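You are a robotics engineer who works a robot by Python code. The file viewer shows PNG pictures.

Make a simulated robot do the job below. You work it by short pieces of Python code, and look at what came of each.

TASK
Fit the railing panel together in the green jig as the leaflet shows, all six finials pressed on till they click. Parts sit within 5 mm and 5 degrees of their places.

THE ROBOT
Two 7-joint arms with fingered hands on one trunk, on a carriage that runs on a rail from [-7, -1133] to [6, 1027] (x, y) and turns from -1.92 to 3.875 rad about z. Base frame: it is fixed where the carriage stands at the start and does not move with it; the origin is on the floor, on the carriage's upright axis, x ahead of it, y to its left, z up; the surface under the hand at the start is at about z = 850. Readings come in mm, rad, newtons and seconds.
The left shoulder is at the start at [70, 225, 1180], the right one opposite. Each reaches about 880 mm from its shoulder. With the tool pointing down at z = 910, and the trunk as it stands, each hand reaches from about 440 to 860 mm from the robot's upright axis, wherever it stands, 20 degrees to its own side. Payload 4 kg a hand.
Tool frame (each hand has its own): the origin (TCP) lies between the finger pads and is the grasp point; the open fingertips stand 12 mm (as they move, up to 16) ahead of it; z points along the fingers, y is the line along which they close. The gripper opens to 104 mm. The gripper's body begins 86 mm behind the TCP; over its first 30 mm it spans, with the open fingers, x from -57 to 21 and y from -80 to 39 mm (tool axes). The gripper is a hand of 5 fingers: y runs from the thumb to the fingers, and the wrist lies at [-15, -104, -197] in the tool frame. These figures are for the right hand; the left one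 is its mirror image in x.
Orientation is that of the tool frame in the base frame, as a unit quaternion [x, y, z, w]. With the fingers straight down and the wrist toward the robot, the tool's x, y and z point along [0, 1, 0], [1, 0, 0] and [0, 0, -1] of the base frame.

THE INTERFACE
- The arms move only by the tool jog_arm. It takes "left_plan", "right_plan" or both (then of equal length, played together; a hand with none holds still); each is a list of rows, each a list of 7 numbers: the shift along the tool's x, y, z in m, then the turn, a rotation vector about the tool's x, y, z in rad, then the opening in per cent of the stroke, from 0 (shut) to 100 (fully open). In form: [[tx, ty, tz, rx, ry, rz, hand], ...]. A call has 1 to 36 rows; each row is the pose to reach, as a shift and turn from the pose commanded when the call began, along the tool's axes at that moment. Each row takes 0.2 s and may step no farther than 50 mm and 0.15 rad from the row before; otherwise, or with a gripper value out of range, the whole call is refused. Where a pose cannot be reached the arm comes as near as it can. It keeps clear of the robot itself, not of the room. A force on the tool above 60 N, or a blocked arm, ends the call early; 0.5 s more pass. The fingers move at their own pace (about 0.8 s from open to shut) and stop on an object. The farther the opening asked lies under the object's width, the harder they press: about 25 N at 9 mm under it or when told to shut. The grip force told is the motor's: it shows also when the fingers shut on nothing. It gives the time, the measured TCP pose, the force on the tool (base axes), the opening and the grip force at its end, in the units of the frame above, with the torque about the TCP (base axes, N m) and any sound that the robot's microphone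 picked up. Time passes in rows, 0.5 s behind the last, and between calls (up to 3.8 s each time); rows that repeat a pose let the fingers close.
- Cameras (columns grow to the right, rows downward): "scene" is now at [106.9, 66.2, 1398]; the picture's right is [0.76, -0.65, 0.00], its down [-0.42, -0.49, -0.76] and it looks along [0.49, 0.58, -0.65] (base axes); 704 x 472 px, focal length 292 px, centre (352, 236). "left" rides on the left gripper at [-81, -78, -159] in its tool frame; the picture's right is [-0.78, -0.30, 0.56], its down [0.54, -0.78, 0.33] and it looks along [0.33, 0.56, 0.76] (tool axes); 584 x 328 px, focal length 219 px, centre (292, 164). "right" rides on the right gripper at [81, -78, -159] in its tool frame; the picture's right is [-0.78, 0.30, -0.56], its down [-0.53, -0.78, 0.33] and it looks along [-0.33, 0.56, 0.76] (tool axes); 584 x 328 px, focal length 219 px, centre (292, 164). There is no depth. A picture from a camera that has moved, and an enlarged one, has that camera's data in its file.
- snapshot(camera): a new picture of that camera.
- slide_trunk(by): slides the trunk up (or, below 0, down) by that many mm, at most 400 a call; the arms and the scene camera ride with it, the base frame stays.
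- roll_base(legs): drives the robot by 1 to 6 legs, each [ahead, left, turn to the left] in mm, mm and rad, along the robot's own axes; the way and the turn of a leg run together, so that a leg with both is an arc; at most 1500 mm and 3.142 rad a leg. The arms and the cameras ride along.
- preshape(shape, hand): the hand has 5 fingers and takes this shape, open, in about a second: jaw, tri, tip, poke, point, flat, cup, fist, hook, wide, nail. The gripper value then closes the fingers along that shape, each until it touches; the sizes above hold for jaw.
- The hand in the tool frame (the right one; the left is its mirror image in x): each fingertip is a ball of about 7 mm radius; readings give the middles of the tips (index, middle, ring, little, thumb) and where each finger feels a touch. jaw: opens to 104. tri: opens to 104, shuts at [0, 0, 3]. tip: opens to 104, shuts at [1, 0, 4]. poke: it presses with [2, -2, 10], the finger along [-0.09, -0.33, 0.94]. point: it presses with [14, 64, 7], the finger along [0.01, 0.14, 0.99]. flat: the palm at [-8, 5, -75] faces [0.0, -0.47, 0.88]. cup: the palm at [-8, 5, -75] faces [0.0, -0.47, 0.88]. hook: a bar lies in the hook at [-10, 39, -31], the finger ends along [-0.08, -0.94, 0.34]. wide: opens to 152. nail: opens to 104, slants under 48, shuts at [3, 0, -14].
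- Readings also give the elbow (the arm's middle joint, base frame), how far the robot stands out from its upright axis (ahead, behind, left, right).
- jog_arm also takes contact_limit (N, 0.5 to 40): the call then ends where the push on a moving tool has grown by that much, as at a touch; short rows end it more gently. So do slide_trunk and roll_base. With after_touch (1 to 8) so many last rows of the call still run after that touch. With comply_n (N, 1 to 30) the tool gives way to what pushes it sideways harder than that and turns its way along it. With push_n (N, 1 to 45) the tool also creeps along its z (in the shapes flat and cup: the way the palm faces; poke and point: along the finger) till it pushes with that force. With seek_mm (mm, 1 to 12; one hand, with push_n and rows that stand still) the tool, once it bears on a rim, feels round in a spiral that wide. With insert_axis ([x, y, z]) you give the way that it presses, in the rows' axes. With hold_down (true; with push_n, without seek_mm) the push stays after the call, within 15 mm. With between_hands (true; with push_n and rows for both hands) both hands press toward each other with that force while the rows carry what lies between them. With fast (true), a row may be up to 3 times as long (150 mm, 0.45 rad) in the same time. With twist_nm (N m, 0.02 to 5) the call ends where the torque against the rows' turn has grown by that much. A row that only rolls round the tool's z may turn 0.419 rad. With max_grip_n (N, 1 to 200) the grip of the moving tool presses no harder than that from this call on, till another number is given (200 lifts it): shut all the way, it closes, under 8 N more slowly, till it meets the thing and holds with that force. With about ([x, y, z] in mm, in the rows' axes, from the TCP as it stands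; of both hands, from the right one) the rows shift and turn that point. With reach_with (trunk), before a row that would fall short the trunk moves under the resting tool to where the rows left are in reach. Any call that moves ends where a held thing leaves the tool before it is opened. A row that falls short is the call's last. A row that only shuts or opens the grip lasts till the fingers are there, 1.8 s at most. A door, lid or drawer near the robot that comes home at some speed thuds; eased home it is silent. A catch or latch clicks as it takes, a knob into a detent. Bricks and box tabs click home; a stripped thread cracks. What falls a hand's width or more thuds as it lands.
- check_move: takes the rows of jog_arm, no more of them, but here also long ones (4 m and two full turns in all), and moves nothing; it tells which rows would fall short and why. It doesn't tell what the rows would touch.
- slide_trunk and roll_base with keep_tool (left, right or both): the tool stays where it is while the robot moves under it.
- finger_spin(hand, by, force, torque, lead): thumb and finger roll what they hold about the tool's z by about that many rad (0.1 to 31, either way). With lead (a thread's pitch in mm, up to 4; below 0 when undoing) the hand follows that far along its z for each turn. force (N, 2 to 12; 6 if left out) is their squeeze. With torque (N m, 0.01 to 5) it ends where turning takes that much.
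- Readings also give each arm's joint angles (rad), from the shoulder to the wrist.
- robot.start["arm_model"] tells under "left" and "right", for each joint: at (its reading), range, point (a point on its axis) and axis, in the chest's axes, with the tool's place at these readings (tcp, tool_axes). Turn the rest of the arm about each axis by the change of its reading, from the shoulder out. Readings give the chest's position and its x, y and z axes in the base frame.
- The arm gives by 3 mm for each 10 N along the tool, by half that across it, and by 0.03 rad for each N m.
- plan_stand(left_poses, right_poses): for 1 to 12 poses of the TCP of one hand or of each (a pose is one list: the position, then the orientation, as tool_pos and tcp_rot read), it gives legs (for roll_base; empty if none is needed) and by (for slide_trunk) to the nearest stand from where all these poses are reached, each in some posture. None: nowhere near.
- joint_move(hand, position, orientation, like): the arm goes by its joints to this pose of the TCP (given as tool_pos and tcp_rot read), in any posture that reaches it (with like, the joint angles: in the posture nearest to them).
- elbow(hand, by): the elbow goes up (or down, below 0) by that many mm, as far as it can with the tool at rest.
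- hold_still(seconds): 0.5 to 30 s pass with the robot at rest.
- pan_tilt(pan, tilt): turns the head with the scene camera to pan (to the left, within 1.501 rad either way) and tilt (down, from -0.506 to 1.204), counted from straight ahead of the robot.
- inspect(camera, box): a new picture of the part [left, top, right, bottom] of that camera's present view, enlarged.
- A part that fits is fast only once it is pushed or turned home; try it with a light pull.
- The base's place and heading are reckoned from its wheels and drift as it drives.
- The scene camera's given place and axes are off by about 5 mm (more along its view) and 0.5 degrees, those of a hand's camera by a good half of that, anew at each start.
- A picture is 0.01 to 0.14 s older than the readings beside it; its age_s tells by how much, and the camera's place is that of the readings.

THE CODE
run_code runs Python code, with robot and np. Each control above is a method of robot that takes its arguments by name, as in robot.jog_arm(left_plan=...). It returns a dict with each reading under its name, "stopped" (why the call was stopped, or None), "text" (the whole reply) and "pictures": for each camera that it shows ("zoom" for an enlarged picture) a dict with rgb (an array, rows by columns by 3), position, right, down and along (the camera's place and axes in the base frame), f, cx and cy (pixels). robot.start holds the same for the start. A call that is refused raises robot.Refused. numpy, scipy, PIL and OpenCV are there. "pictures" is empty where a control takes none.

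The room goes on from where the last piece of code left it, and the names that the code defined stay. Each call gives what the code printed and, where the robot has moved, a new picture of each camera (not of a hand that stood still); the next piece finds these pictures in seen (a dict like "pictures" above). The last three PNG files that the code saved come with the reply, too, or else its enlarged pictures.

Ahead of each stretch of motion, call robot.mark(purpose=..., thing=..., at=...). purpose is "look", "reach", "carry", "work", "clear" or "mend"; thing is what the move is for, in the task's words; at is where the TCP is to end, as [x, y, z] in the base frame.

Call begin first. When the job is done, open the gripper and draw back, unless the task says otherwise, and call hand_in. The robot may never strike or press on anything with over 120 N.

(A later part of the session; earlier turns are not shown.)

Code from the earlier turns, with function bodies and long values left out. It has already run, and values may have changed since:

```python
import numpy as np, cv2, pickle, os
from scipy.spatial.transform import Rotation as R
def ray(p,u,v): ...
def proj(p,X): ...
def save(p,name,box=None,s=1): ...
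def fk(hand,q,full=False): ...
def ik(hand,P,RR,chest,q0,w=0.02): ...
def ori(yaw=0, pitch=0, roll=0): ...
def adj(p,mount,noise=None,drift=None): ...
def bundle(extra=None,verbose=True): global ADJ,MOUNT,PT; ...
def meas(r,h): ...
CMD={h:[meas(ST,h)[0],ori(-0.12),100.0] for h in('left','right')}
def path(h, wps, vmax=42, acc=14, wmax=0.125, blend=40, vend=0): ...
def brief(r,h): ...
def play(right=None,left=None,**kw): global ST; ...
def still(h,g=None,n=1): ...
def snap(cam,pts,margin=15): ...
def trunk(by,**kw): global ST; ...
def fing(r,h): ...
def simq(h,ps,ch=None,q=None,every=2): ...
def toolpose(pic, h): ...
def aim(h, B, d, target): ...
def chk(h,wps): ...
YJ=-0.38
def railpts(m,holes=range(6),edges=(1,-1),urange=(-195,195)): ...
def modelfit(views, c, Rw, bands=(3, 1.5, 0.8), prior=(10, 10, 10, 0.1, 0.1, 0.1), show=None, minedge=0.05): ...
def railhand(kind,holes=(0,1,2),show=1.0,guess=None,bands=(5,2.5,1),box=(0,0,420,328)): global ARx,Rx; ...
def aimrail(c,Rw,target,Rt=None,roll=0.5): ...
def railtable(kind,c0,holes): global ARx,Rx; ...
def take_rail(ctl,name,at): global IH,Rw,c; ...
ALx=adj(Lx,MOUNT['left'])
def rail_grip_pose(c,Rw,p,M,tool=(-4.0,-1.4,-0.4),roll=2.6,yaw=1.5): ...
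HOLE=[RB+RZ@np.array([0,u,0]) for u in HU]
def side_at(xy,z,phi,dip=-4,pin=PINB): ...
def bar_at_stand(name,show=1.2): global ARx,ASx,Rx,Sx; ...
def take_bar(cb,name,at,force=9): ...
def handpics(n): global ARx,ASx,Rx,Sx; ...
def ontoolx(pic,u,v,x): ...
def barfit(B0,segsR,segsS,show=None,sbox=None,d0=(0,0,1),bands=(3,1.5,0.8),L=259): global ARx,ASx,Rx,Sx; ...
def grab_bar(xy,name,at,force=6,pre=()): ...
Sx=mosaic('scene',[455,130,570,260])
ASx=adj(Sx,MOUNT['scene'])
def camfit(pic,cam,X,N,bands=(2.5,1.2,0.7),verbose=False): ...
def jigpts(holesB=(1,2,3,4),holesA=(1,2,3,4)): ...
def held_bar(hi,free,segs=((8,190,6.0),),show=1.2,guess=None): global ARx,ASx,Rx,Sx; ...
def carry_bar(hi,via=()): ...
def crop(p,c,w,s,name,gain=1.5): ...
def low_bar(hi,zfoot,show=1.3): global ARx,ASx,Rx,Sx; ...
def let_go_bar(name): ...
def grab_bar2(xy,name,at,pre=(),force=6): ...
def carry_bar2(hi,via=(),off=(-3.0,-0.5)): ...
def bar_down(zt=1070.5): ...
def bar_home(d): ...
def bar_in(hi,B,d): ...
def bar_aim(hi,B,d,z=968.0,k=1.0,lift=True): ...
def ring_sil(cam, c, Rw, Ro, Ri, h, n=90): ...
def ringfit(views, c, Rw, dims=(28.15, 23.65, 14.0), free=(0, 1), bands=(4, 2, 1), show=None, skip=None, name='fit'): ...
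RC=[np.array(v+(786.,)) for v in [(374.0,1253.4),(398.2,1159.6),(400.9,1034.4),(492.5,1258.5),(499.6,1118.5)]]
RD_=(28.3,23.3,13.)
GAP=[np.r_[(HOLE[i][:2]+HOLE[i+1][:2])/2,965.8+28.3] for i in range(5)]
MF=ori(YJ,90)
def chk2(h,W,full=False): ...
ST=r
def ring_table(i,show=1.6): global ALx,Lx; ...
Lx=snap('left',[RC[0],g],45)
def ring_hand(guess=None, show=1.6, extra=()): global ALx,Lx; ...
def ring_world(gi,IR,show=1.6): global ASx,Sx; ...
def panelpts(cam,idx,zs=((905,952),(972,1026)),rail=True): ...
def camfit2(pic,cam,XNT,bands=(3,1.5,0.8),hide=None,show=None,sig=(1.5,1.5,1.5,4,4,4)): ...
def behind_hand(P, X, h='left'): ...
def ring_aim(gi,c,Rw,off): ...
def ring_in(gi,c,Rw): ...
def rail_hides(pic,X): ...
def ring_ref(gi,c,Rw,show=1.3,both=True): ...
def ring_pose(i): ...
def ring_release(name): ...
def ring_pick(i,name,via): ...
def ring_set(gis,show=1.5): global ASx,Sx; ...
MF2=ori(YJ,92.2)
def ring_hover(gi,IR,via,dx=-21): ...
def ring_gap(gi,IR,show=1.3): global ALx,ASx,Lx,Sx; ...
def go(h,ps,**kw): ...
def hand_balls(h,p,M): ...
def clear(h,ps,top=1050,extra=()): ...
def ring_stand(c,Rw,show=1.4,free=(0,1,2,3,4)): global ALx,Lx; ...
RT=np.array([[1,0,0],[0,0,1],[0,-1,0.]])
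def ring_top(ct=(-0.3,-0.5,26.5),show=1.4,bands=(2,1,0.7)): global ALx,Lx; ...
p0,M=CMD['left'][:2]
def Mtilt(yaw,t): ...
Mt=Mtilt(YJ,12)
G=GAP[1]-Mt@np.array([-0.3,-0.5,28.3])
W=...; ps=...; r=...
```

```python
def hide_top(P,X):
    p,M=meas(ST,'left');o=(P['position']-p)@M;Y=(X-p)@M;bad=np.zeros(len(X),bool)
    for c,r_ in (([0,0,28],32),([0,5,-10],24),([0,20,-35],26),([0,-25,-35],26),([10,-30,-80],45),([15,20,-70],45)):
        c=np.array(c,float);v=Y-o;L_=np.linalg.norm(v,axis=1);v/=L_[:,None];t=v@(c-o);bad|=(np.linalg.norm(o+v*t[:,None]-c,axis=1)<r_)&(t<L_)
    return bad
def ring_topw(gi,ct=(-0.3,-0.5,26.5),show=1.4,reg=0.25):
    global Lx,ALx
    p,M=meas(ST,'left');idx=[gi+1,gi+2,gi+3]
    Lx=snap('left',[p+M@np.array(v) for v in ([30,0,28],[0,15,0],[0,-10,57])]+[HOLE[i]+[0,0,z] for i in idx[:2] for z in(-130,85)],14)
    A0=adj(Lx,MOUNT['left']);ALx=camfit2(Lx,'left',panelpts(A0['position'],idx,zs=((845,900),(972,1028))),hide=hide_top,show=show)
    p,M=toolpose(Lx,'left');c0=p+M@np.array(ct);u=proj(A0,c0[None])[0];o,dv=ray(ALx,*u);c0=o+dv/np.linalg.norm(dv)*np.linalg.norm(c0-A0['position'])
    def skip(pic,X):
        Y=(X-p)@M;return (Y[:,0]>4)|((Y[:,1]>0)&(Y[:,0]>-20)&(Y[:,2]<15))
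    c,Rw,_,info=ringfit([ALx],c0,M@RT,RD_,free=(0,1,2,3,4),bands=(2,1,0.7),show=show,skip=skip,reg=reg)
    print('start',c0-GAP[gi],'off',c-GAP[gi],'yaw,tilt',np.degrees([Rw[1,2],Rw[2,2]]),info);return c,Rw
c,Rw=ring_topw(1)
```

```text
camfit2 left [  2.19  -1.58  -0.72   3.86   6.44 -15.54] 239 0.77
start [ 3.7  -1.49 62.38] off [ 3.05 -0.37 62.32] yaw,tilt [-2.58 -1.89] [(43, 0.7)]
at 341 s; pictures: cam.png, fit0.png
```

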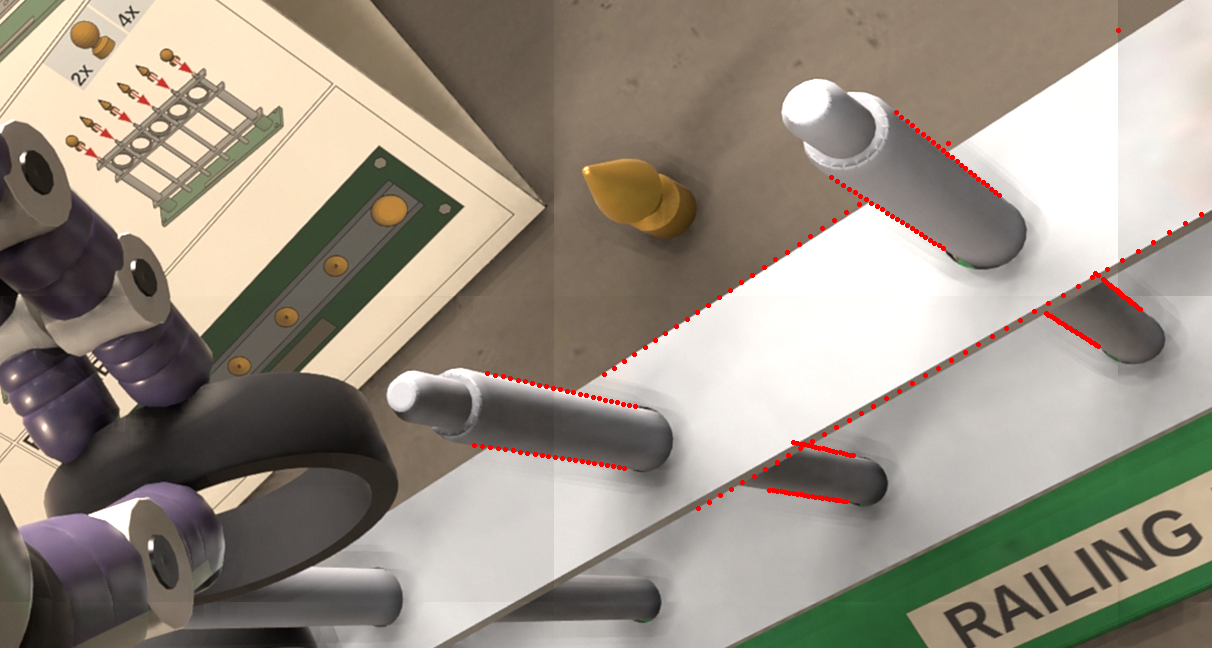

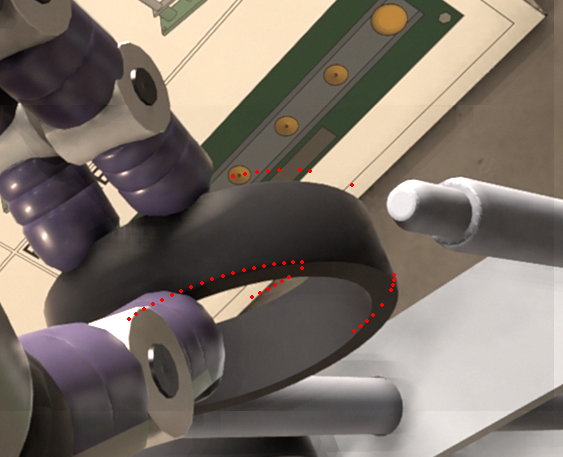

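```python
def ring_top_fit(P,A0,show=1.4):
    p,M=toolpose(Lx,'left');res=[]
    def skip(pic,X):
        Y=(X-p)@M;return (Y[:,0]>-2)|((Y[:,1]>0)&(Y[:,0]>-18)&(Y[:,2]<15))|((Y[:,1]<0)&(Y[:,0]>-9)&(Y[:,2]<15))
    for dx in (-2.5,0,2.5):
        for dy in (-3.5,-2.2):
            c0=p+M@np.array([dx,dy,26.5]);u=proj(A0,c0[None])[0];o,dv=ray(P,*u);c0=o+dv/np.linalg.norm(dv)*np.linalg.norm(c0-A0['position'])
            c,Rw,_,info=ringfit([P],c0,M@RT,RD_,free=(0,1,2,3,4),bands=(2,1,0.7),skip=skip,reg=0.08);res.append((info[0][0]*info[0][1],c,Rw))
    res.sort(key=lambda b:-b[0])
    for b in res[:3]: print(round(b[0]),b[1]-GAP[1],np.degrees(b[2][1:,2]))
    c,Rw,_,info=ringfit([P],res[0][1],res[0][2],RD_,free=(0,1,2,3,4),bands=(0.7,),skip=skip,reg=0.05,show=show);return c,Rw
A0=adj(Lx,MOUNT['left']);c,Rw=ring_top_fit(ALx,A0)
c_,Rw_=ring_top_fit(A0,A0,show=None);p,M=toolpose(Lx,'left');print('in tool',M.T@(c_-p),np.degrees(M.T@Rw_[:,2]))
```

```text
50 [-3.66 -5.83 73.21] [-2.77 -2.02]
49 [-1.89 -3.38 68.68] [-2.65 -2.28]
49 [-1.83 -3.27 68.52] [-2.56 -2.25]
45 [-5.02 -1.32 69.58] [-1.6  -1.82]
45 [-5.03 -1.29 69.59] [-1.52 -1.8 ]
41 [-11.44 -11.09  84.29] [-0.47  0.93]
in tool [-1.07 -6.34 19.42] [-1.39 57.26  1.61]
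at 341 s; pictures: fit0.png
```

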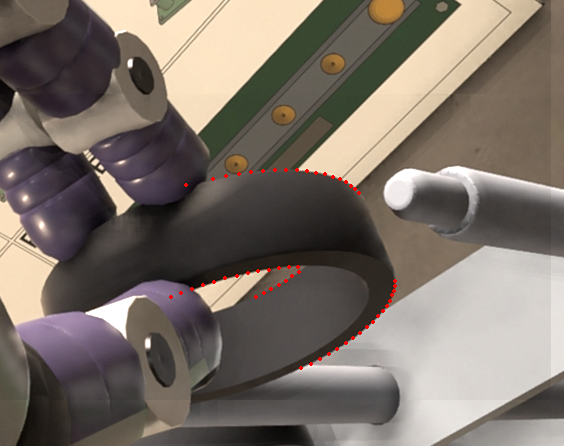

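```python
p0,M0=CMD['left'][:2];ct=np.array([-0.3,-0.5,28.3])
M1=R.from_euler('z',1.6,degrees=True).as_matrix()@R.from_euler('y',-1.5,degrees=True).as_matrix()@M0
p1=p0+M0@ct-M1@ct+[0,-0.5,0]
ps=path('left',[(p1-[0,0,8],M1,0,5,4),(p1-[0,0,56],M1,0,5,3),(p1-[0,0,66],M1,0,2)],acc=4)
r=go('left',ps,contact_limit=2.5);fing(r,'left')
p,M=meas(ST,'left');Lx=snap('left',[p+M@np.array(v) for v in ([30,0,28],[0,15,0],[0,-10,57])]+[HOLE[2]+[0,0,z] for z in(-20,85)],20);save(Lx,'a.png')
```

```text
left t 345.1 pos [ 601.2  837.3 1022.7] err [-1.16 -0.18  4.85] rot err mrad [ 1.39 -8.53 -2.17] F [0.5, -0.7, 0.9] T [-0.01, 0.01, 0.01] w 6.7 grip 7.2 stop stopped in row 18 (left hand): the force on the tool changed by as much as was asked; the commanded pose now lies on the row's line, as far along as the tool got
    {'left_touch': [[-9.5, 5.7, 5.0], [8.8, 6.3, 4.1], None, None, [-0.8, -8.3, 3.6]], "left joints allow a turn about the tool's z of": [0.175, -0.349], 'stopped in row 18 (left hand)': "the force on the tool changed by as much as was asked; the commanded pose now lies on the row's line, as far along as the tool got"}
   tips [[-9.3, 11.3, 5.2], [8.3, 11.9, 4.3], [24.6, -4.0, -65.4], [37.3, -6.3, -70.4], [0.0, -13.3, 3.6]] touch [[-9.5, 5.7, 5.0], [8.8, 6.3, 4.1], None, None, [-0.8, -8.3, 3.6]] meanF None
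at 345 s; pictures: scene, left, a.png
```

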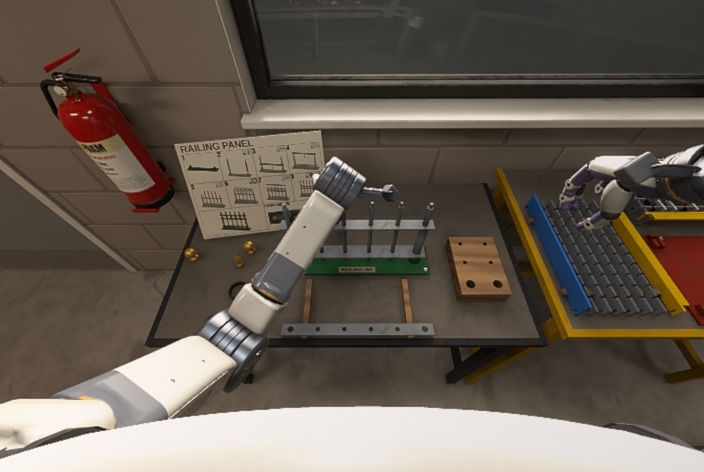

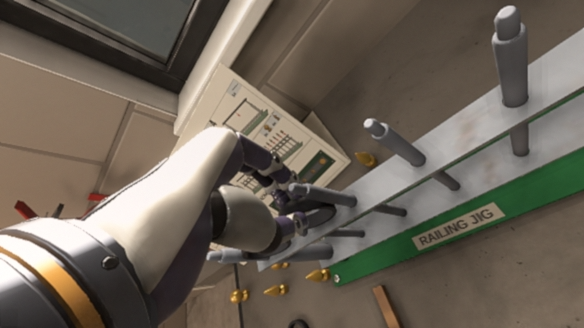

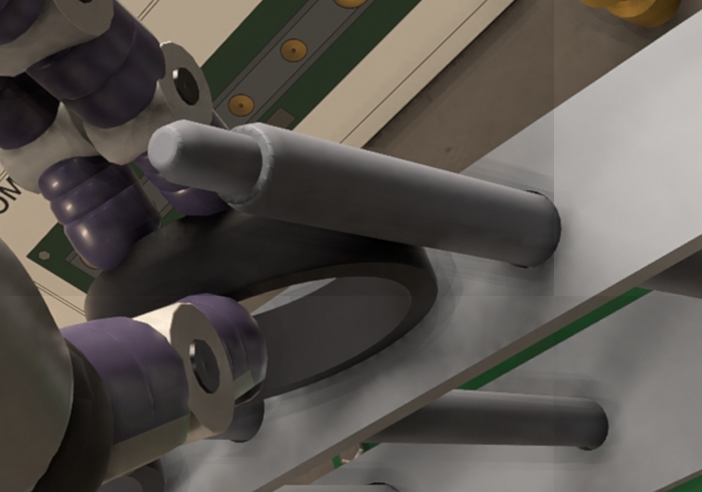

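```python
ch=np.array(ST['chest position']);q0=np.array(ST['left_joint angles']);p0,M0=CMD['left'][:2]
qa,e,_=ik('left',p0+[-5,20,90],M0,ch,q0);print(qa,e)
g,M=ring_pose(1);pt=g+[0,0,28+205]
qb,e,_=ik('left',pt,M,ch,np.array([-0.1,0.45,0.55,2.0,0.75,-1.3,-0.25]));print(qb,e)
ps=[]
for t in np.linspace(0,1,11):
    q=qa+(qb-qa)*t;P,RR,J=fk('left',q,True);ps.append((P+ch,RR));print(round(t,1),(P+ch).round(),RR[:,2].round(2),'wrist',(J[5]+ch).round(),'elbow',(J[3]+ch).round())
print(clear('left',ps))
```

```text
[ 0.59 -0.1  -0.47  1.73  2.84  1.78 -2.84] 0.005340679185854001
[-0.16  0.37  0.39  2.21  0.53 -1.5  -0.07] 0.007682378098460179
0.0 [ 597.  857. 1113.] [ 0.02  0.21 -0.98] wrist [ 488.  829. 1306.] elbow [ 278.  968. 1108.]
0.1 [ 656.  920. 1145.] [ 0.37  0.16 -0.92] wrist [ 488.  871. 1284.] elbow [ 259.  986. 1092.]
0.2 [ 684.  984. 1198.] [ 0.68  0.2  -0.71] wrist [ 483.  913. 1264.] elbow [ 238. 1004. 1078.]
0.3 [ 683. 1027. 1258.] [ 0.88  0.22 -0.42] wrist [ 473.  954. 1246.] elbow [ 215. 1021. 1067.]
0.4 [ 664. 1039. 1304.] [ 0.98  0.14 -0.15] wrist [ 458.  994. 1231.] elbow [ 191. 1039. 1058.]
0.5 [ 640. 1024. 1318.] [ 1.   -0.03 -0.03] wrist [ 440. 1031. 1219.] elbow [ 167. 1057. 1053.]
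0.6 [ 617. 1002. 1289.] [ 0.97 -0.22 -0.12] wrist [ 418. 1067. 1211.] elbow [ 141. 1075. 1049.]
0.7 [ 593.  998. 1225.] [ 0.86 -0.32 -0.39] wrist [ 395. 1099. 1207.] elbow [ 116. 1092. 1049.]
0.8 [ 558. 1025. 1143.] [ 0.66 -0.27 -0.7 ] wrist [ 370. 1128. 1208.] elbow [  91. 1110. 1052.]
0.9 [ 502. 1084. 1070.] [ 0.35 -0.13 -0.93] wrist [ 345. 1153. 1213.] elbow [  66. 1127. 1057.]
1.0 [ 425. 1160. 1025.] [ 0. -0. -1.] wrist [ 320. 1175. 1222.] elbow [  43. 1143. 1065.]
{'panel': (78.0, 'thumb'), 'rail': (161.7, 'thumb'), 'leaf': (320.4, 'midPIP')}
at 345 s; pictures: none, as the robot has not moved
```

```python
robot.mark(purpose='clear',thing='ring 2',at=(p0+[-5,10,90]).tolist())
r=play(left=still('left',27,1),max_grip_n=7)
r=go('left',path('left',[(p0+[0,0,45],M0,27,18,20),(p0+[-5,15,90],M0,24)],acc=10))
robot.mark(purpose='reach',thing='ring 3',at=g.tolist())
r=robot.joint_move(hand='left',position=pt.tolist(),orientation=R.from_matrix(M).as_quat().tolist(),like=qb.tolist());ST=r
CMD['left']=[pt.copy(),M.copy(),24];brief(r,'left');print(r['left_joint angles'],r['chest position'])
ring_set([0,1])
for dn in (140,205,260):
    o=np.array([0,0,dn])
    for i,gi in ((1,2),(2,3),(4,4)):
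        g,M=ring_pose(i);G=GAP[gi]+[-4,0,27.5]
        W=[(g+[0,0,60],M),(g,M),(g+[0,0,50],M),([545,1000,1000],ori(0,70)),([560,930,1028],MF2),(G+[-30,20,6],MF2),(G,MF2),(G+[-36,0,0],MF2)]
        print(dn,gi,chk2('left',[(np.array(w[0],float)+o,w[1]) for w in W])[:140])
```

```text
left t 346.4 pos [ 601.   837.3 1022.4] err [-1.36 -0.18 -0.3 ] rot err mrad [ 1.39 -8.53 -2.17] F [0.4, -0.8, 0.3] T [0.0, 0.0, 0.0] w 28.0 grip 0.0 stop None
    {'left_mean force': [-0.09, 0.04, 0.16], "left joints allow a turn about the tool's z of": [0.175, -0.349]}
left t 348.2 pos [ 595.6  852.1 1113.8] err [-1.76 -0.38  1.1 ] rot err mrad [ 1.42 -8.23 -4.98] F [-0.2, 0.5, -0.6] T [-0.02, -0.01, -0.02] w 25.1 grip 0.0 stop None
    {"left joints allow a turn about the tool's z of": [0.0, -0.524]}
left t 353.1 pos [ 423.2 1159.7 1025. ] err [-1.6  0.1  0. ] rot err mrad [-2.83  2.83  2.83] F [-0.7, -0.1, 0.4] T [0.0, 0.0, -0.02] w 25.0 grip 0.2 stop None
[-0.171, 0.391, 0.384, 2.21, 0.545, -1.489, -0.044] [4.8, 787.1, 1377.8]
camfit scene [-0.03  0.    1.67 -0.11  0.79 -0.26] 176 1.0
0 off [-0.97  0.68  0.  ] yaw,tilt [ 0.63 -0.  ] [(150, 0.92)]
1 off [2.2  1.24 0.  ] yaw,tilt [-2.06 -0.  ] [(150, 0.91)]
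140 2 every row is in reach
140 3 every row is in reach
140 4 left hand would fall short: row 6 (row 6: the arm would meet the robot's body; short by 35.0 mm and 0.0 rad; the last pose is in reach with 
205 2 every row is in reach
205 3 left hand would fall short: row 6 (row 6: the arm would meet the robot's body; short by 41.0 mm and 0.0 rad; another posture of the arm reac
205 4 left hand would fall short: row 6 (row 6: the arm would meet the robot's body; short by 90.0 mm and 0.0 rad; another posture of the arm reac
260 2 every row is in reach
260 3 every row is in reach
260 4 left hand would fall short: row 6 (row 6: the arm would meet the robot's body; short by 243.0 mm and 0.0 rad; another posture of the arm rea
at 353 s; pictures: scene, left, set.png
```

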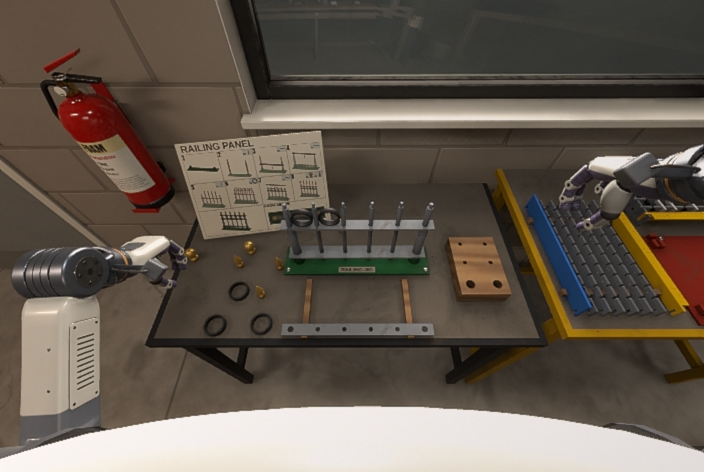

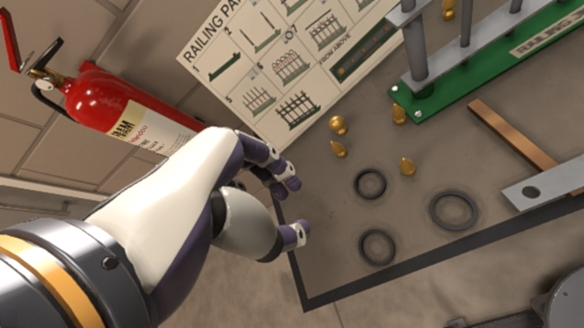

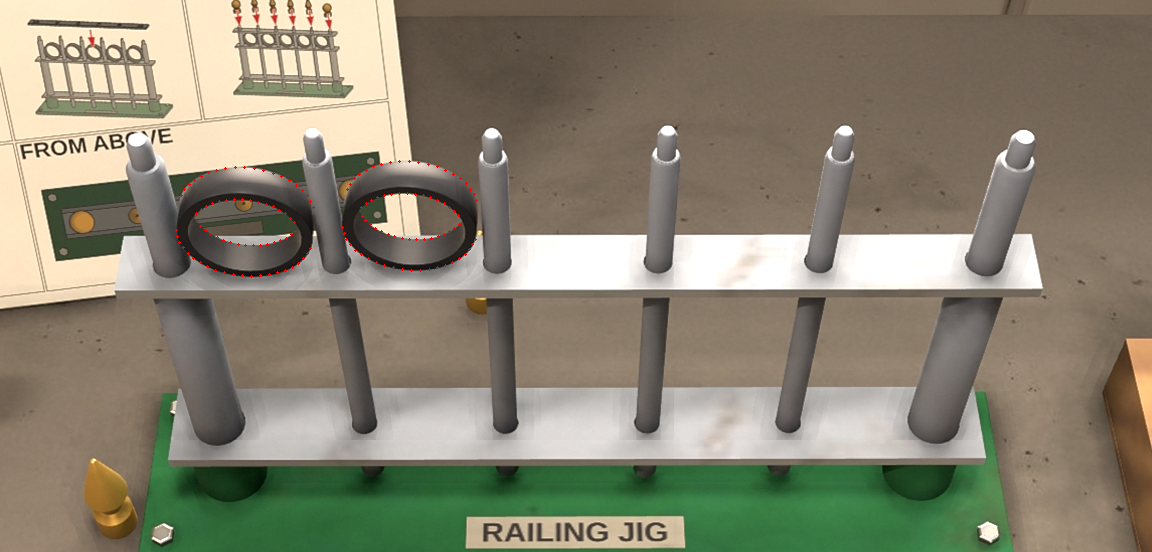

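```python
for dn in (110,140):
  for dy in (50,90,130):
    o=np.array([0,dy,dn]);res=[]
    for i,gi in ((1,2),(2,3),(4,4)):
        g,M=ring_pose(i);G=GAP[gi]+[-4,0,27.5]
        W=[(g+[0,0,60],M),(g,M),(g+[0,0,50],M),([540,1000,1000],ori(0,70)),([555,930,1028],MF2),(G+[-36,20,6],MF2),(G,MF2),(G+[-45,0,0],MF2)]
        res.append(chk2('left',[(np.array(w[0],float)+o,w[1]) for w in W])[:90])
    print(dn,dy,res)
```

```text
110 50 ['every row is in reach', 'every row is in reach', "left hand would fall short: row 7 (row 7: the arm would meet the robot's body; short by 11"]
110 90 ['every row is in reach', 'every row is in reach', 'every row is in reach']
110 130 ['every row is in reach', 'every row is in reach', "left hand would fall short: row 5, 6, 7, 8 (row 5: the arm would meet the robot's body; sh"]
140 50 ['every row is in reach', 'every row is in reach', 'every row is in reach']
140 90 ['every row is in reach', 'every row is in reach', 'every row is in reach']
140 130 ['every row is in reach', 'every row is in reach', 'every row is in reach']
at 353 s; pictures: scene
```

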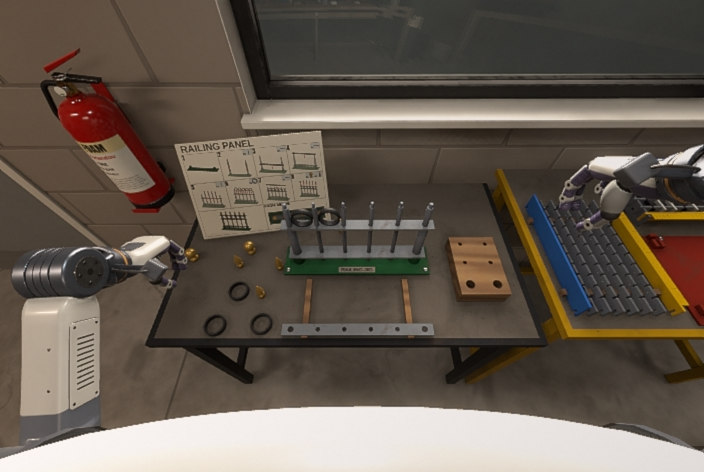

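```python
r=trunk(-140)
g,M=ring_pose(1)
r=go('left',path('left',[(g+[0,0,24],M,22,20)],acc=9))
def ring_table(i,show=1.6):
    global Lx,ALx
    p,M=meas(ST,'left')
    Lx=snap('left',[RC[i],p],45);ALx=adj(Lx,MOUNT['left']);p,M=toolpose(Lx,'left')
    def skip(pic,X):
        Y=(X-p)@M;return (Y[:,0]>4)&(Y[:,1]>-42)
    c,_,_,info=ringfit([ALx],RC[i]+[0,0,2],np.eye(3),RD_,free=(0,1,2),bands=(4,2,1,0.7),show=show,skip=skip)
    ct=M.T@(c-p);print('ring',c,'vs',RC[i],'tool',ct,info);return ct
ct=ring_table(1)
```

```text
left t 355.4 pos [ 426.2 1159.9  886.6] err [1.4 0.3 1.6] rot err mrad [-2.83  2.83  2.83] F [0.0, 0.1, 0.4] T [0.02, 0.04, 0.04] w 25.0 grip 0.0 stop None
right t 355.4 pos [ 430.7  421.3 1061.5] err [0.7 1.3 1.5] rot err mrad [-4.24  1.43 -1.85] F [-0.2, -0.8, -0.4] T [0.0, -0.02, -0.03] w 27.6 grip 0.1 stop None
left t 357.0 pos [ 423.4 1160.3  814.5] err [-1.4  0.7 -1.5] rot err mrad [-2.83  2.83  2.83] F [-0.5, 0.4, -0.6] T [0.02, -0.01, 0.01] w 24.0 grip 0.0 stop None
    {"left joints allow a turn about the tool's z of": [3.665, -1.047]}
ring [ 396.61 1158.96  788.55] vs [ 398.2 1159.6  786. ] tool [ -0.18 -29.06  26.95] [(97, 0.99)]
at 357 s; pictures: scene, right, left, fit0.png
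```

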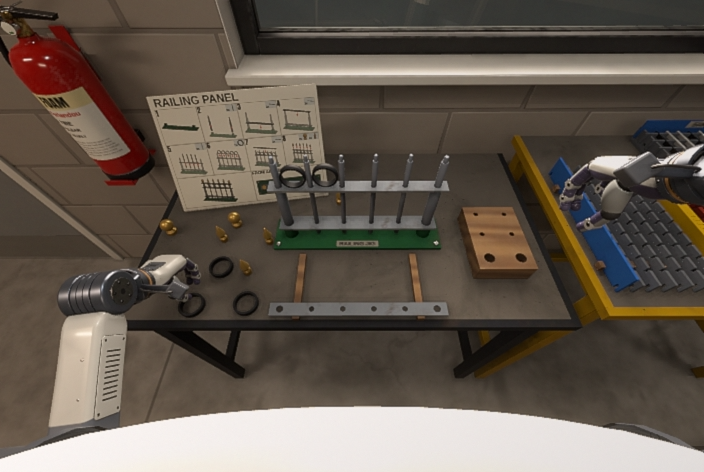

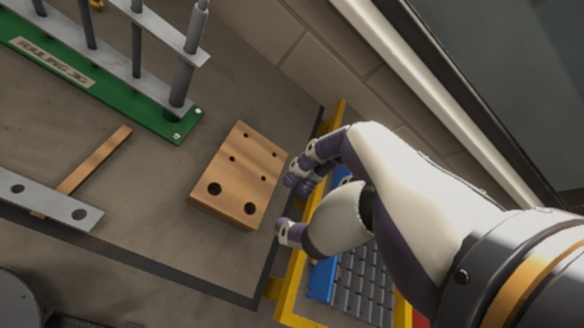

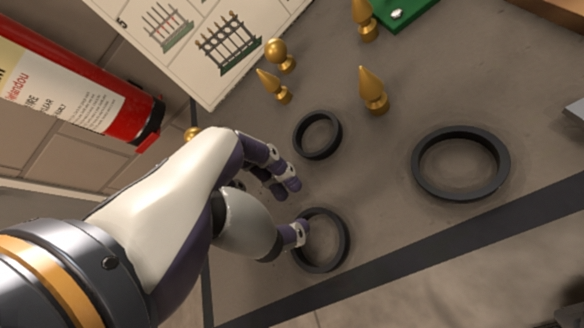

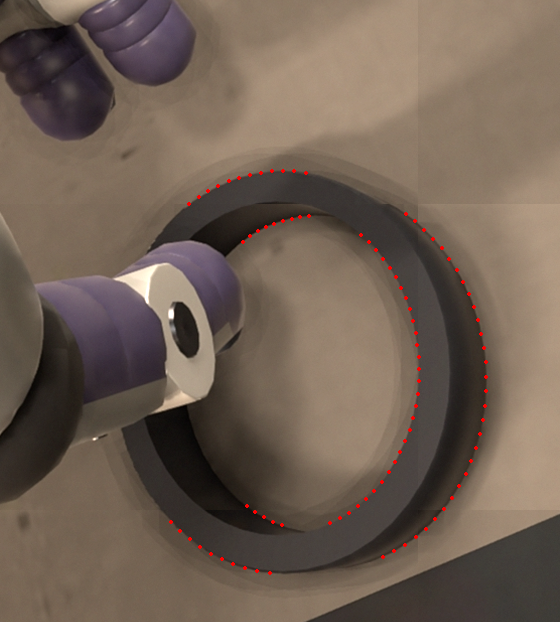

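```python
def ring_grip(ct,name,at,force=11):
    p0,M=CMD['left'][:2]
    g=p0+M@(ct-[0.2,-27.5,4.2])
    r=go('left',path('left',[(g,M,20,9)],acc=5));print('touch before closing',r.get('left_touch'))
    if r.get('left_touch'): r=go('left',[(g+[0,0,1.2],M,20)]);g=g+[0,0,1.2]
    r=play(left=still('left',0,2),max_grip_n=force);fing(r,'left');t=r.get('left_touch')
    if not(t and t[0] and t[1] and t[4]): return None
    ring_hand(show=None)
    robot.mark(purpose='carry',thing=name,at=at)
    r=go('left',path('left',[(g+[0,0,25],M,0,10)],acc=6));fing(r,'left')
    return ring_hand()
IR=ring_grip(ct,'ring 3',(GAP[2]+[-4,0,28]).tolist())
```

```text
left t 358.2 pos [ 423.3 1159.1  792.9] err [ 0.06 -0.12 -0.35] rot err mrad [-2.83  2.83  2.83] F [0.4, -0.5, 0.6] T [0.01, 0.0, 0.01] w 21.4 grip 0.0 stop None
    {"left joints allow a turn about the tool's z of": [3.665, -0.873]}
touch before closing None
left t 360.0 pos [ 422.8 1159.4  792.8] err [-0.44  0.18 -0.45] rot err mrad [-2.83  2.83  2.83] F [0.5, 0.5, 0.2] T [0.0, -0.05, 0.02] w 0.0 grip 11.0 stop None
    {'left_mean force': [-0.01, -0.08, 0.17], 'left_touch': [[-7.9, 0.7, 3.9], [7.4, 2.1, 3.5], None, None, [0.0, -1.3, 3.3]], "left joints allow a turn about the tool's z of": [3.665, -0.873]}
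   tips [[-8.1, 6.0, 5.5], [8.6, 7.0, 4.0], [25.0, -7.0, -60.7], [36.5, -8.1, -66.4], [0.4, -8.1, 2.8]] touch [[-7.9, 0.7, 3.9], [7.4, 2.1, 3.5], None, None, [0.0, -1.3, 3.3]] meanF [-0.01, -0.08, 0.17]
ring in tool [  0.61 -27.58   1.41] axis in tool (deg) [ 9.96 24.78] [(55, 0.85)]
left t 361.2 pos [ 423.6 1160.1  817.1] err [ 0.36  0.88 -1.15] rot err mrad [-4.24  1.41  2.83] F [-0.1, -0.6, -1.3] T [-0.02, -0.02, 0.03] w 0.0 grip 10.7 stop None
    {'left_touch': [[-8.0, 1.1, 5.2], [6.6, 1.7, 3.5], None, None, [-0.5, -2.7, 3.0]], "left joints allow a turn about the tool's z of": [3.665, -1.047]}
   tips [[-8.6, 6.5, 4.5], [8.6, 7.0, 4.0], [24.9, -4.0, -66.5], [36.5, -6.6, -69.7], [0.4, -8.1, 2.8]] touch [[-8.0, 1.1, 5.2], [6.6, 1.7, 3.5], None, None, [-0.5, -2.7, 3.0]] meanF None
ring in tool [  1.63 -27.     4.39] axis in tool (deg) [0.6  1.02] [(71, 0.89)]
at 361 s; pictures: scene, left, fit0.png
```

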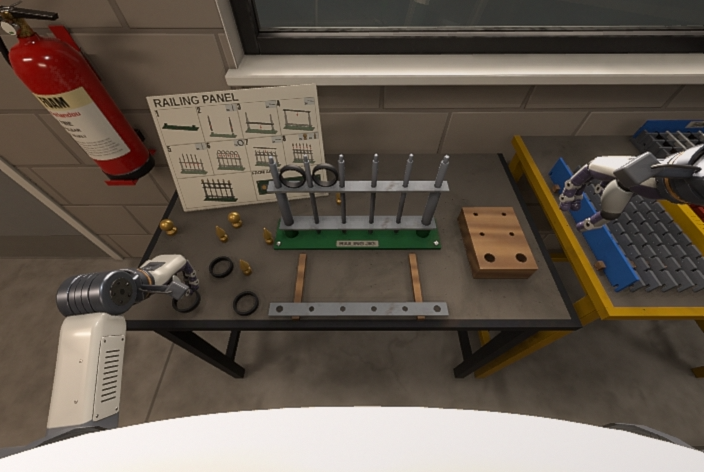

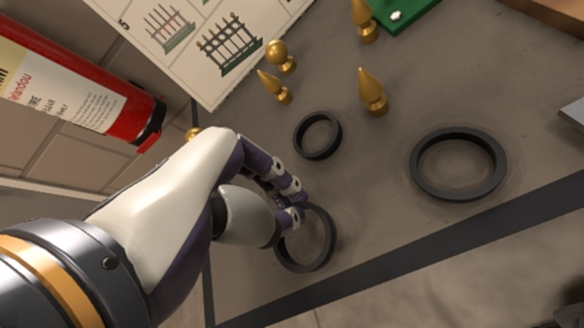

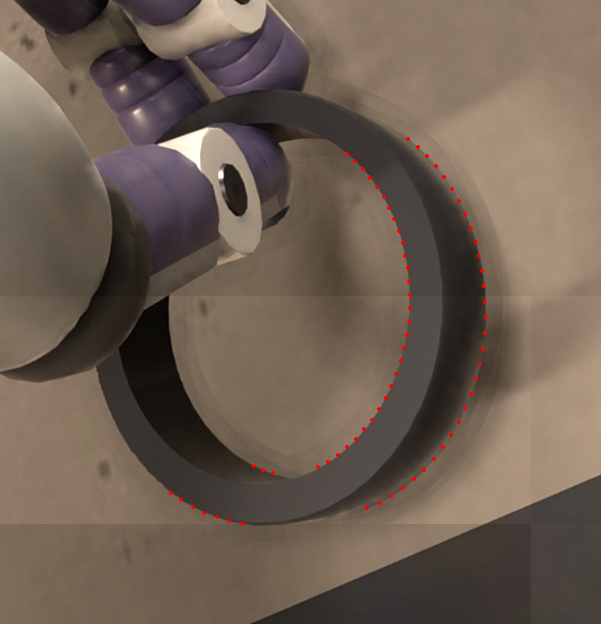

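```python
def ring_hover(gi,IR,via,dx=-21,Mh=None):
    Mh=MF2 if Mh is None else Mh
    tp=GAP[gi]+[dx,0,3.5]-Mh@np.array([IR[0][0],IR[0][1],3.5])+[0,2.0,-1.5]
    W=list(via)+[(tp+[-12,26,2],Mh,0),(tp,Mh,0,15)]
    r=go('left',path('left',W,vmax=34,acc=8,wmax=0.11));fing(r,'left');print(r['left_joint angles']);return r
def ring_gap(gi,IR,show=1.3):
    global Lx,ALx,Sx,ASx
    p,M=meas(ST,'left');ct=np.array([IR[0][0],IR[0][1],3.3]);c=p+M@ct;idx=[i for i in (gi,gi+1,gi+2) if i<6]
    Lx=snap('left',[c+[0,0,45],c+[0,35,-30]]+[HOLE[i]+[0,0,z] for i in idx for z in(-60,65)],12)
    A0=adj(Lx,MOUNT['left']);ALx=camfit2(Lx,'left',panelpts(A0['position'],idx),hide=behind_hand,show=show)
    Sx=snap('scene',[HOLE[0]+[0,0,80],HOLE[5]+[0,0,80],HOLE[0]-[0,0,130],HOLE[5]-[0,0,130],c],22)
    X,N=jigpts((),());ASx=camfit(Sx,'scene',X,N,verbose=True)
    p,M=toolpose(Lx,'left');c0=p+M@ct;u=proj(A0,c0[None])[0];o,dv=ray(ALx,*u);c0=o+dv/np.linalg.norm(dv)*np.linalg.norm(c0-A0['position'])
    print('start',c0-GAP[gi],'kinematic',p+M@(ct+[0,1.6,1.9])-GAP[gi])
    c1,R1=ring_ref(gi,c0,M@R.from_rotvec([0.035,0,0]).as_matrix(),show=None,both=False)
    return ring_ref(gi,c1,R1,show=show)
r=ring_hover(2,IR,[([435,1145,875],ori(0,14),0),([530,1010,1002],ori(0,70),0),([556,930,1028],MF2,0)])
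if r.get('left_touch'): c,Rw=ring_gap(2,IR)
```

```text
left t 366.6 pos [ 575.3  772.9 1023.8] err [-0.16  0.05  0.85] rot err mrad [ 0.19  0.4  -3.36] F [-0.1, -0.1, -1.0] T [0.03, -0.02, 0.01] w 0.0 grip 11.4 stop None
    {'left_touch': [[-6.8, 0.8, 4.0], [7.1, 1.4, 4.3], None, None, [-1.0, -3.1, 3.2]], "left joints allow a turn about the tool's z of": [4.363, -0.175]}
   tips [[-8.6, 6.5, 4.5], [8.6, 7.0, 4.0], [24.9, -4.0, -66.5], [37.3, -5.2, -70.5], [0.4, -8.1, 2.8]] touch [[-6.8, 0.8, 4.0], [7.1, 1.4, 4.3], None, None, [-1.0, -3.1, 3.2]] meanF None
[0.094, -0.065, -0.625, 1.546, 0.668, 0.817, -0.916]
camfit2 left [ -0.13   0.52   2.5    3.1    0.27 -11.63] 268 0.83
camfit scene [ 0.01 -0.    0.49 -0.54  0.13 -0.35] 125 1.0
start [-18.32   1.38   3.34] kinematic [-17.35   2.94   2.31]
off [-18.42   0.68   3.07] yaw,tilt [-1.57  0.44] [(66, 0.95)]
off [-18.61   0.6    3.06] yaw,tilt [-1.55  0.62] [(67, 0.96), (25, 0.6)]
at 367 s; pictures: scene, left, cam.png, fit0.png, fit1.png
```

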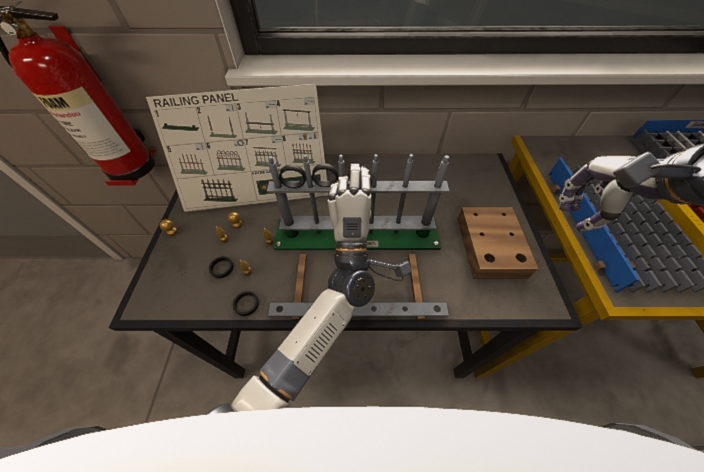

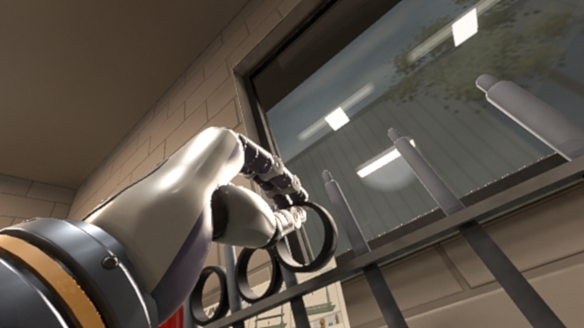

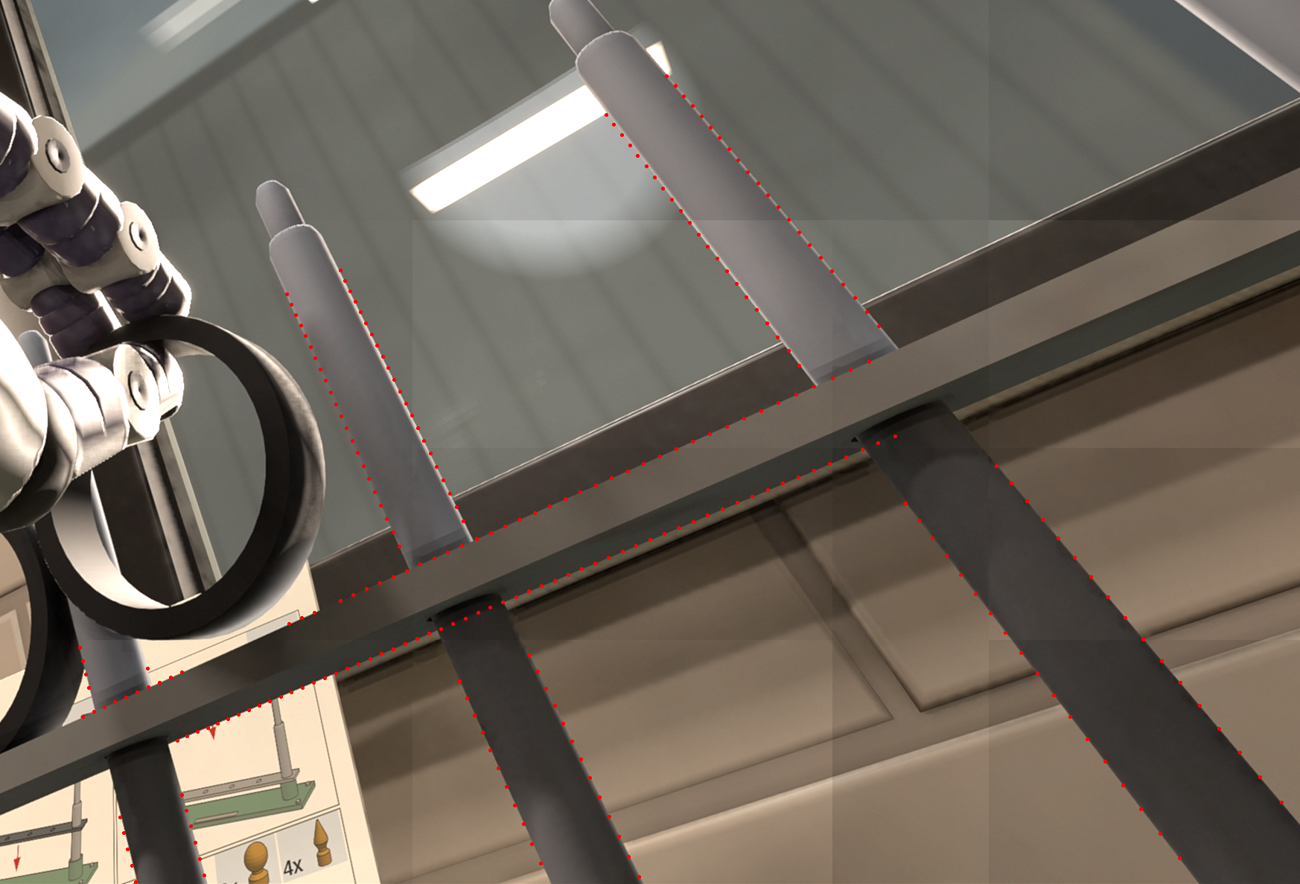

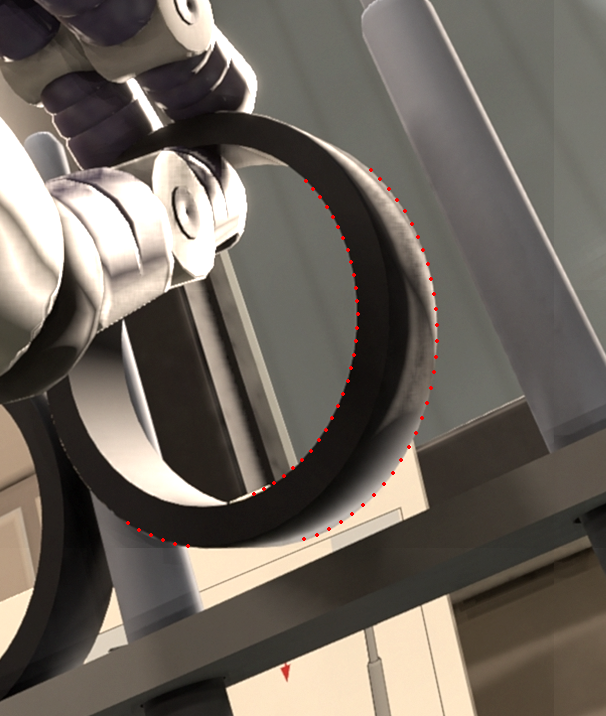

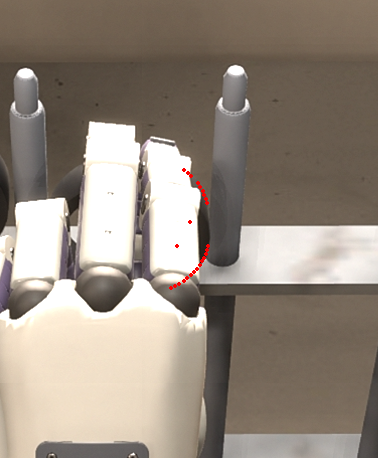

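```python
r=ring_in(2,c+[-0.3,0.2,0],Rw)
def ring_now(gi,IR):
    global Lx,ALx
    p,M=meas(ST,'left');c=GAP[gi];idx=[i for i in (gi,gi+1,gi+2) if i<6]
    Lx=snap('left',[c+[0,0,45],c+[0,35,-30]]+[HOLE[i]+[0,0,z] for i in idx for z in(-60,65)],12)
    A0=adj(Lx,MOUNT['left']);ALx=camfit2(Lx,'left',panelpts(A0['position'],idx),hide=behind_hand)
    return ring_ref(gi,GAP[gi]+[0,0,0.2],MF,both=False)
c,Rw=ring_now(2,IR)
```

```text
left t 369.0 pos [ 594.7  771.3 1020.4] err [ 0.04 -0.61  3.94] rot err mrad [-0.23 -2.43 -3.84] F [0.1, -0.1, 0.5] T [0.03, -0.01, 0.0] w 0.0 grip 11.1 stop stopped in row 9 (left hand): the force on the tool changed by as much as was asked; the commanded pose now lies on the row's line, as far along as the tool got
    {'left_touch': [[-6.9, 1.8, 3.1], [6.9, 2.3, 4.1], None, None, [-0.3, -2.4, 2.2]], "left joints allow a turn about the tool's z of": [4.363, -0.349], 'stopped in row 9 (left hand)': "the force on the tool changed by as much as was asked; the commanded pose now lies on the row's line, as far along as the tool got"}
   tips [[-8.6, 6.5, 4.5], [8.6, 7.0, 4.0], [24.9, -4.0, -66.5], [37.3, -5.2, -70.5], [-1.2, -6.7, 2.6]] touch [[-6.9, 1.8, 3.1], [6.9, 2.3, 4.1], None, None, [-0.3, -2.4, 2.2]] meanF None
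camfit2 left [ 1.05  0.34  1.74  4.74  0.46 -9.9 ] 235 0.86
off [-1.3   0.39  0.7 ] yaw,tilt [5.28 4.73] [(52, 0.87)]
at 369 s; pictures: scene, left, fit0.png
```

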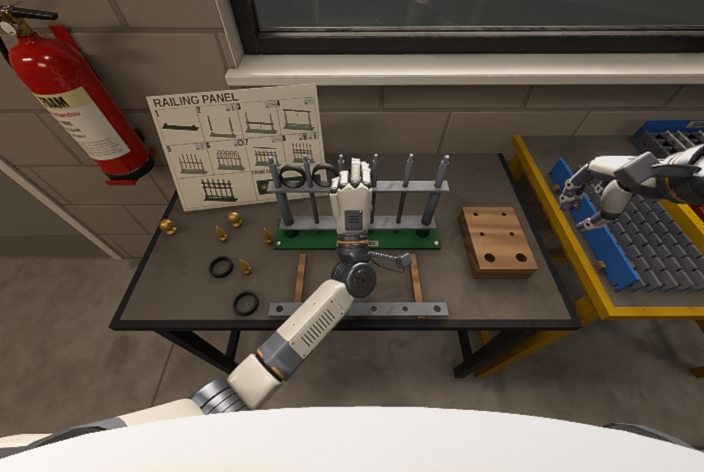

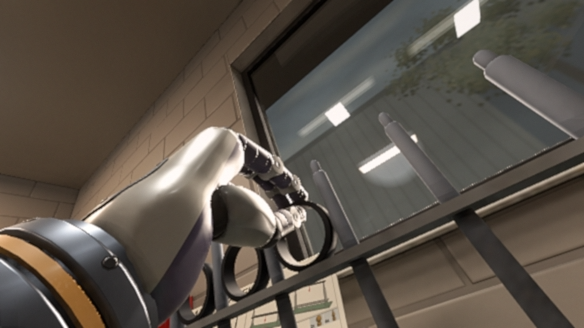

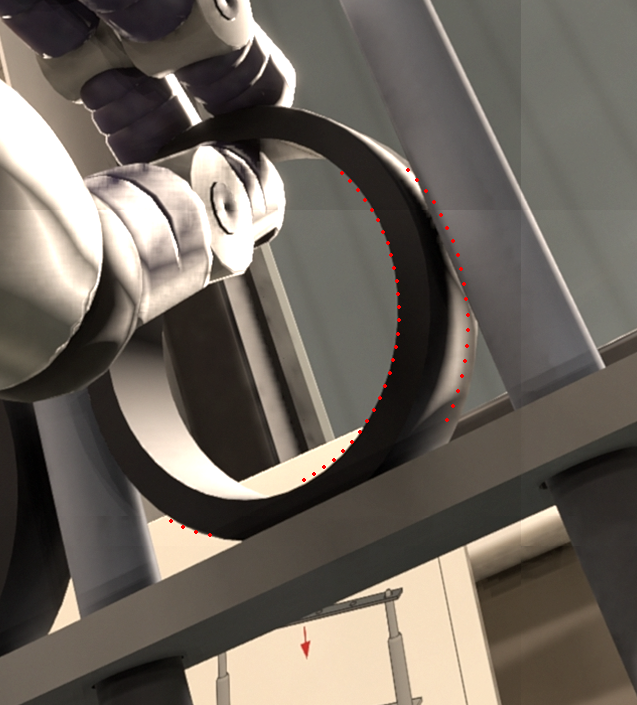

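```python
def ring_next(i,name,via):
    g,M=ring_pose(i);robot.mark(purpose='reach',thing=name,at=g.tolist())
    ps=path('left',list(via)+[(g+[0,0,85],M,22,None,40),(g+[0,0,24],M,22,20)],vmax=40,acc=11,wmax=0.12)
    print(clear('left',ps[5:],extra=[(k,(PT[k]-[0,0,18],16)) for k in ('f1','f2','f3')]))
    r=go('left',ps);print(r['left_joint angles']);return ring_table(i)
via=ring_release('ring 3')+[([552,920,1024],MF2,22),([515,1020,995],ori(-3,68),22)]
ct=ring_next(2,'ring 4',via)
ring_set([0,1,2]);
```

```text
left t 370.4 pos [ 594.5  771.2 1020.2] err [-0.14 -0.71 -0.2 ] rot err mrad [-0.23 -2.43 -3.84] F [0.3, -0.3, 0.1] T [-0.01, 0.02, -0.03] w 21.5 grip 0.0 stop None
    {'left_mean force': [0.24, -0.16, 0.39], "left joints allow a turn about the tool's z of": [4.363, -0.349]}
{'leaf': (247.4, 'litPIP'), 'panel': (50.8, 'thumb'), 'rail': (45.3, 'thumb'), 'f1': (127.4, 'litPIP'), 'f2': (89.9, 'midPIP'), 'f3': (20.0, 'litPIP')}
left t 377.1 pos [ 424.  1017.4  814.8] err [ 1.31 -1.74 -1.2 ] rot err mrad [-3.62  2.62  0.46] F [-0.4, 0.6, 0.0] T [0.02, 0.03, -0.02] w 22.5 grip 0.0 stop None
    {"left joints allow a turn about the tool's z of": [3.665, -1.222]}
[-0.168, 0.464, -0.026, 2.11, 0.693, -1.264, -0.344]
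ring [ 399.75 1036.08  788.74] vs [ 400.9 1034.4  786. ] tool [  0.41 -29.33  26.74] [(97, 0.99)]
camfit scene [-0.01  0.    0.54 -0.65  0.21 -0.58] 163 1.0
0 off [-0.9   0.08  0.  ] yaw,tilt [ 0.7 -0. ] [(154, 0.94)]
1 off [2.26 0.67 0.  ] yaw,tilt [-2.11 -0.  ] [(152, 0.94)]
2 off [ 0.62 -0.51  0.  ] yaw,tilt [ 0.42 -0.  ] [(151, 0.97)]
at 377 s; pictures: scene, left, fit0.png, set.png
```

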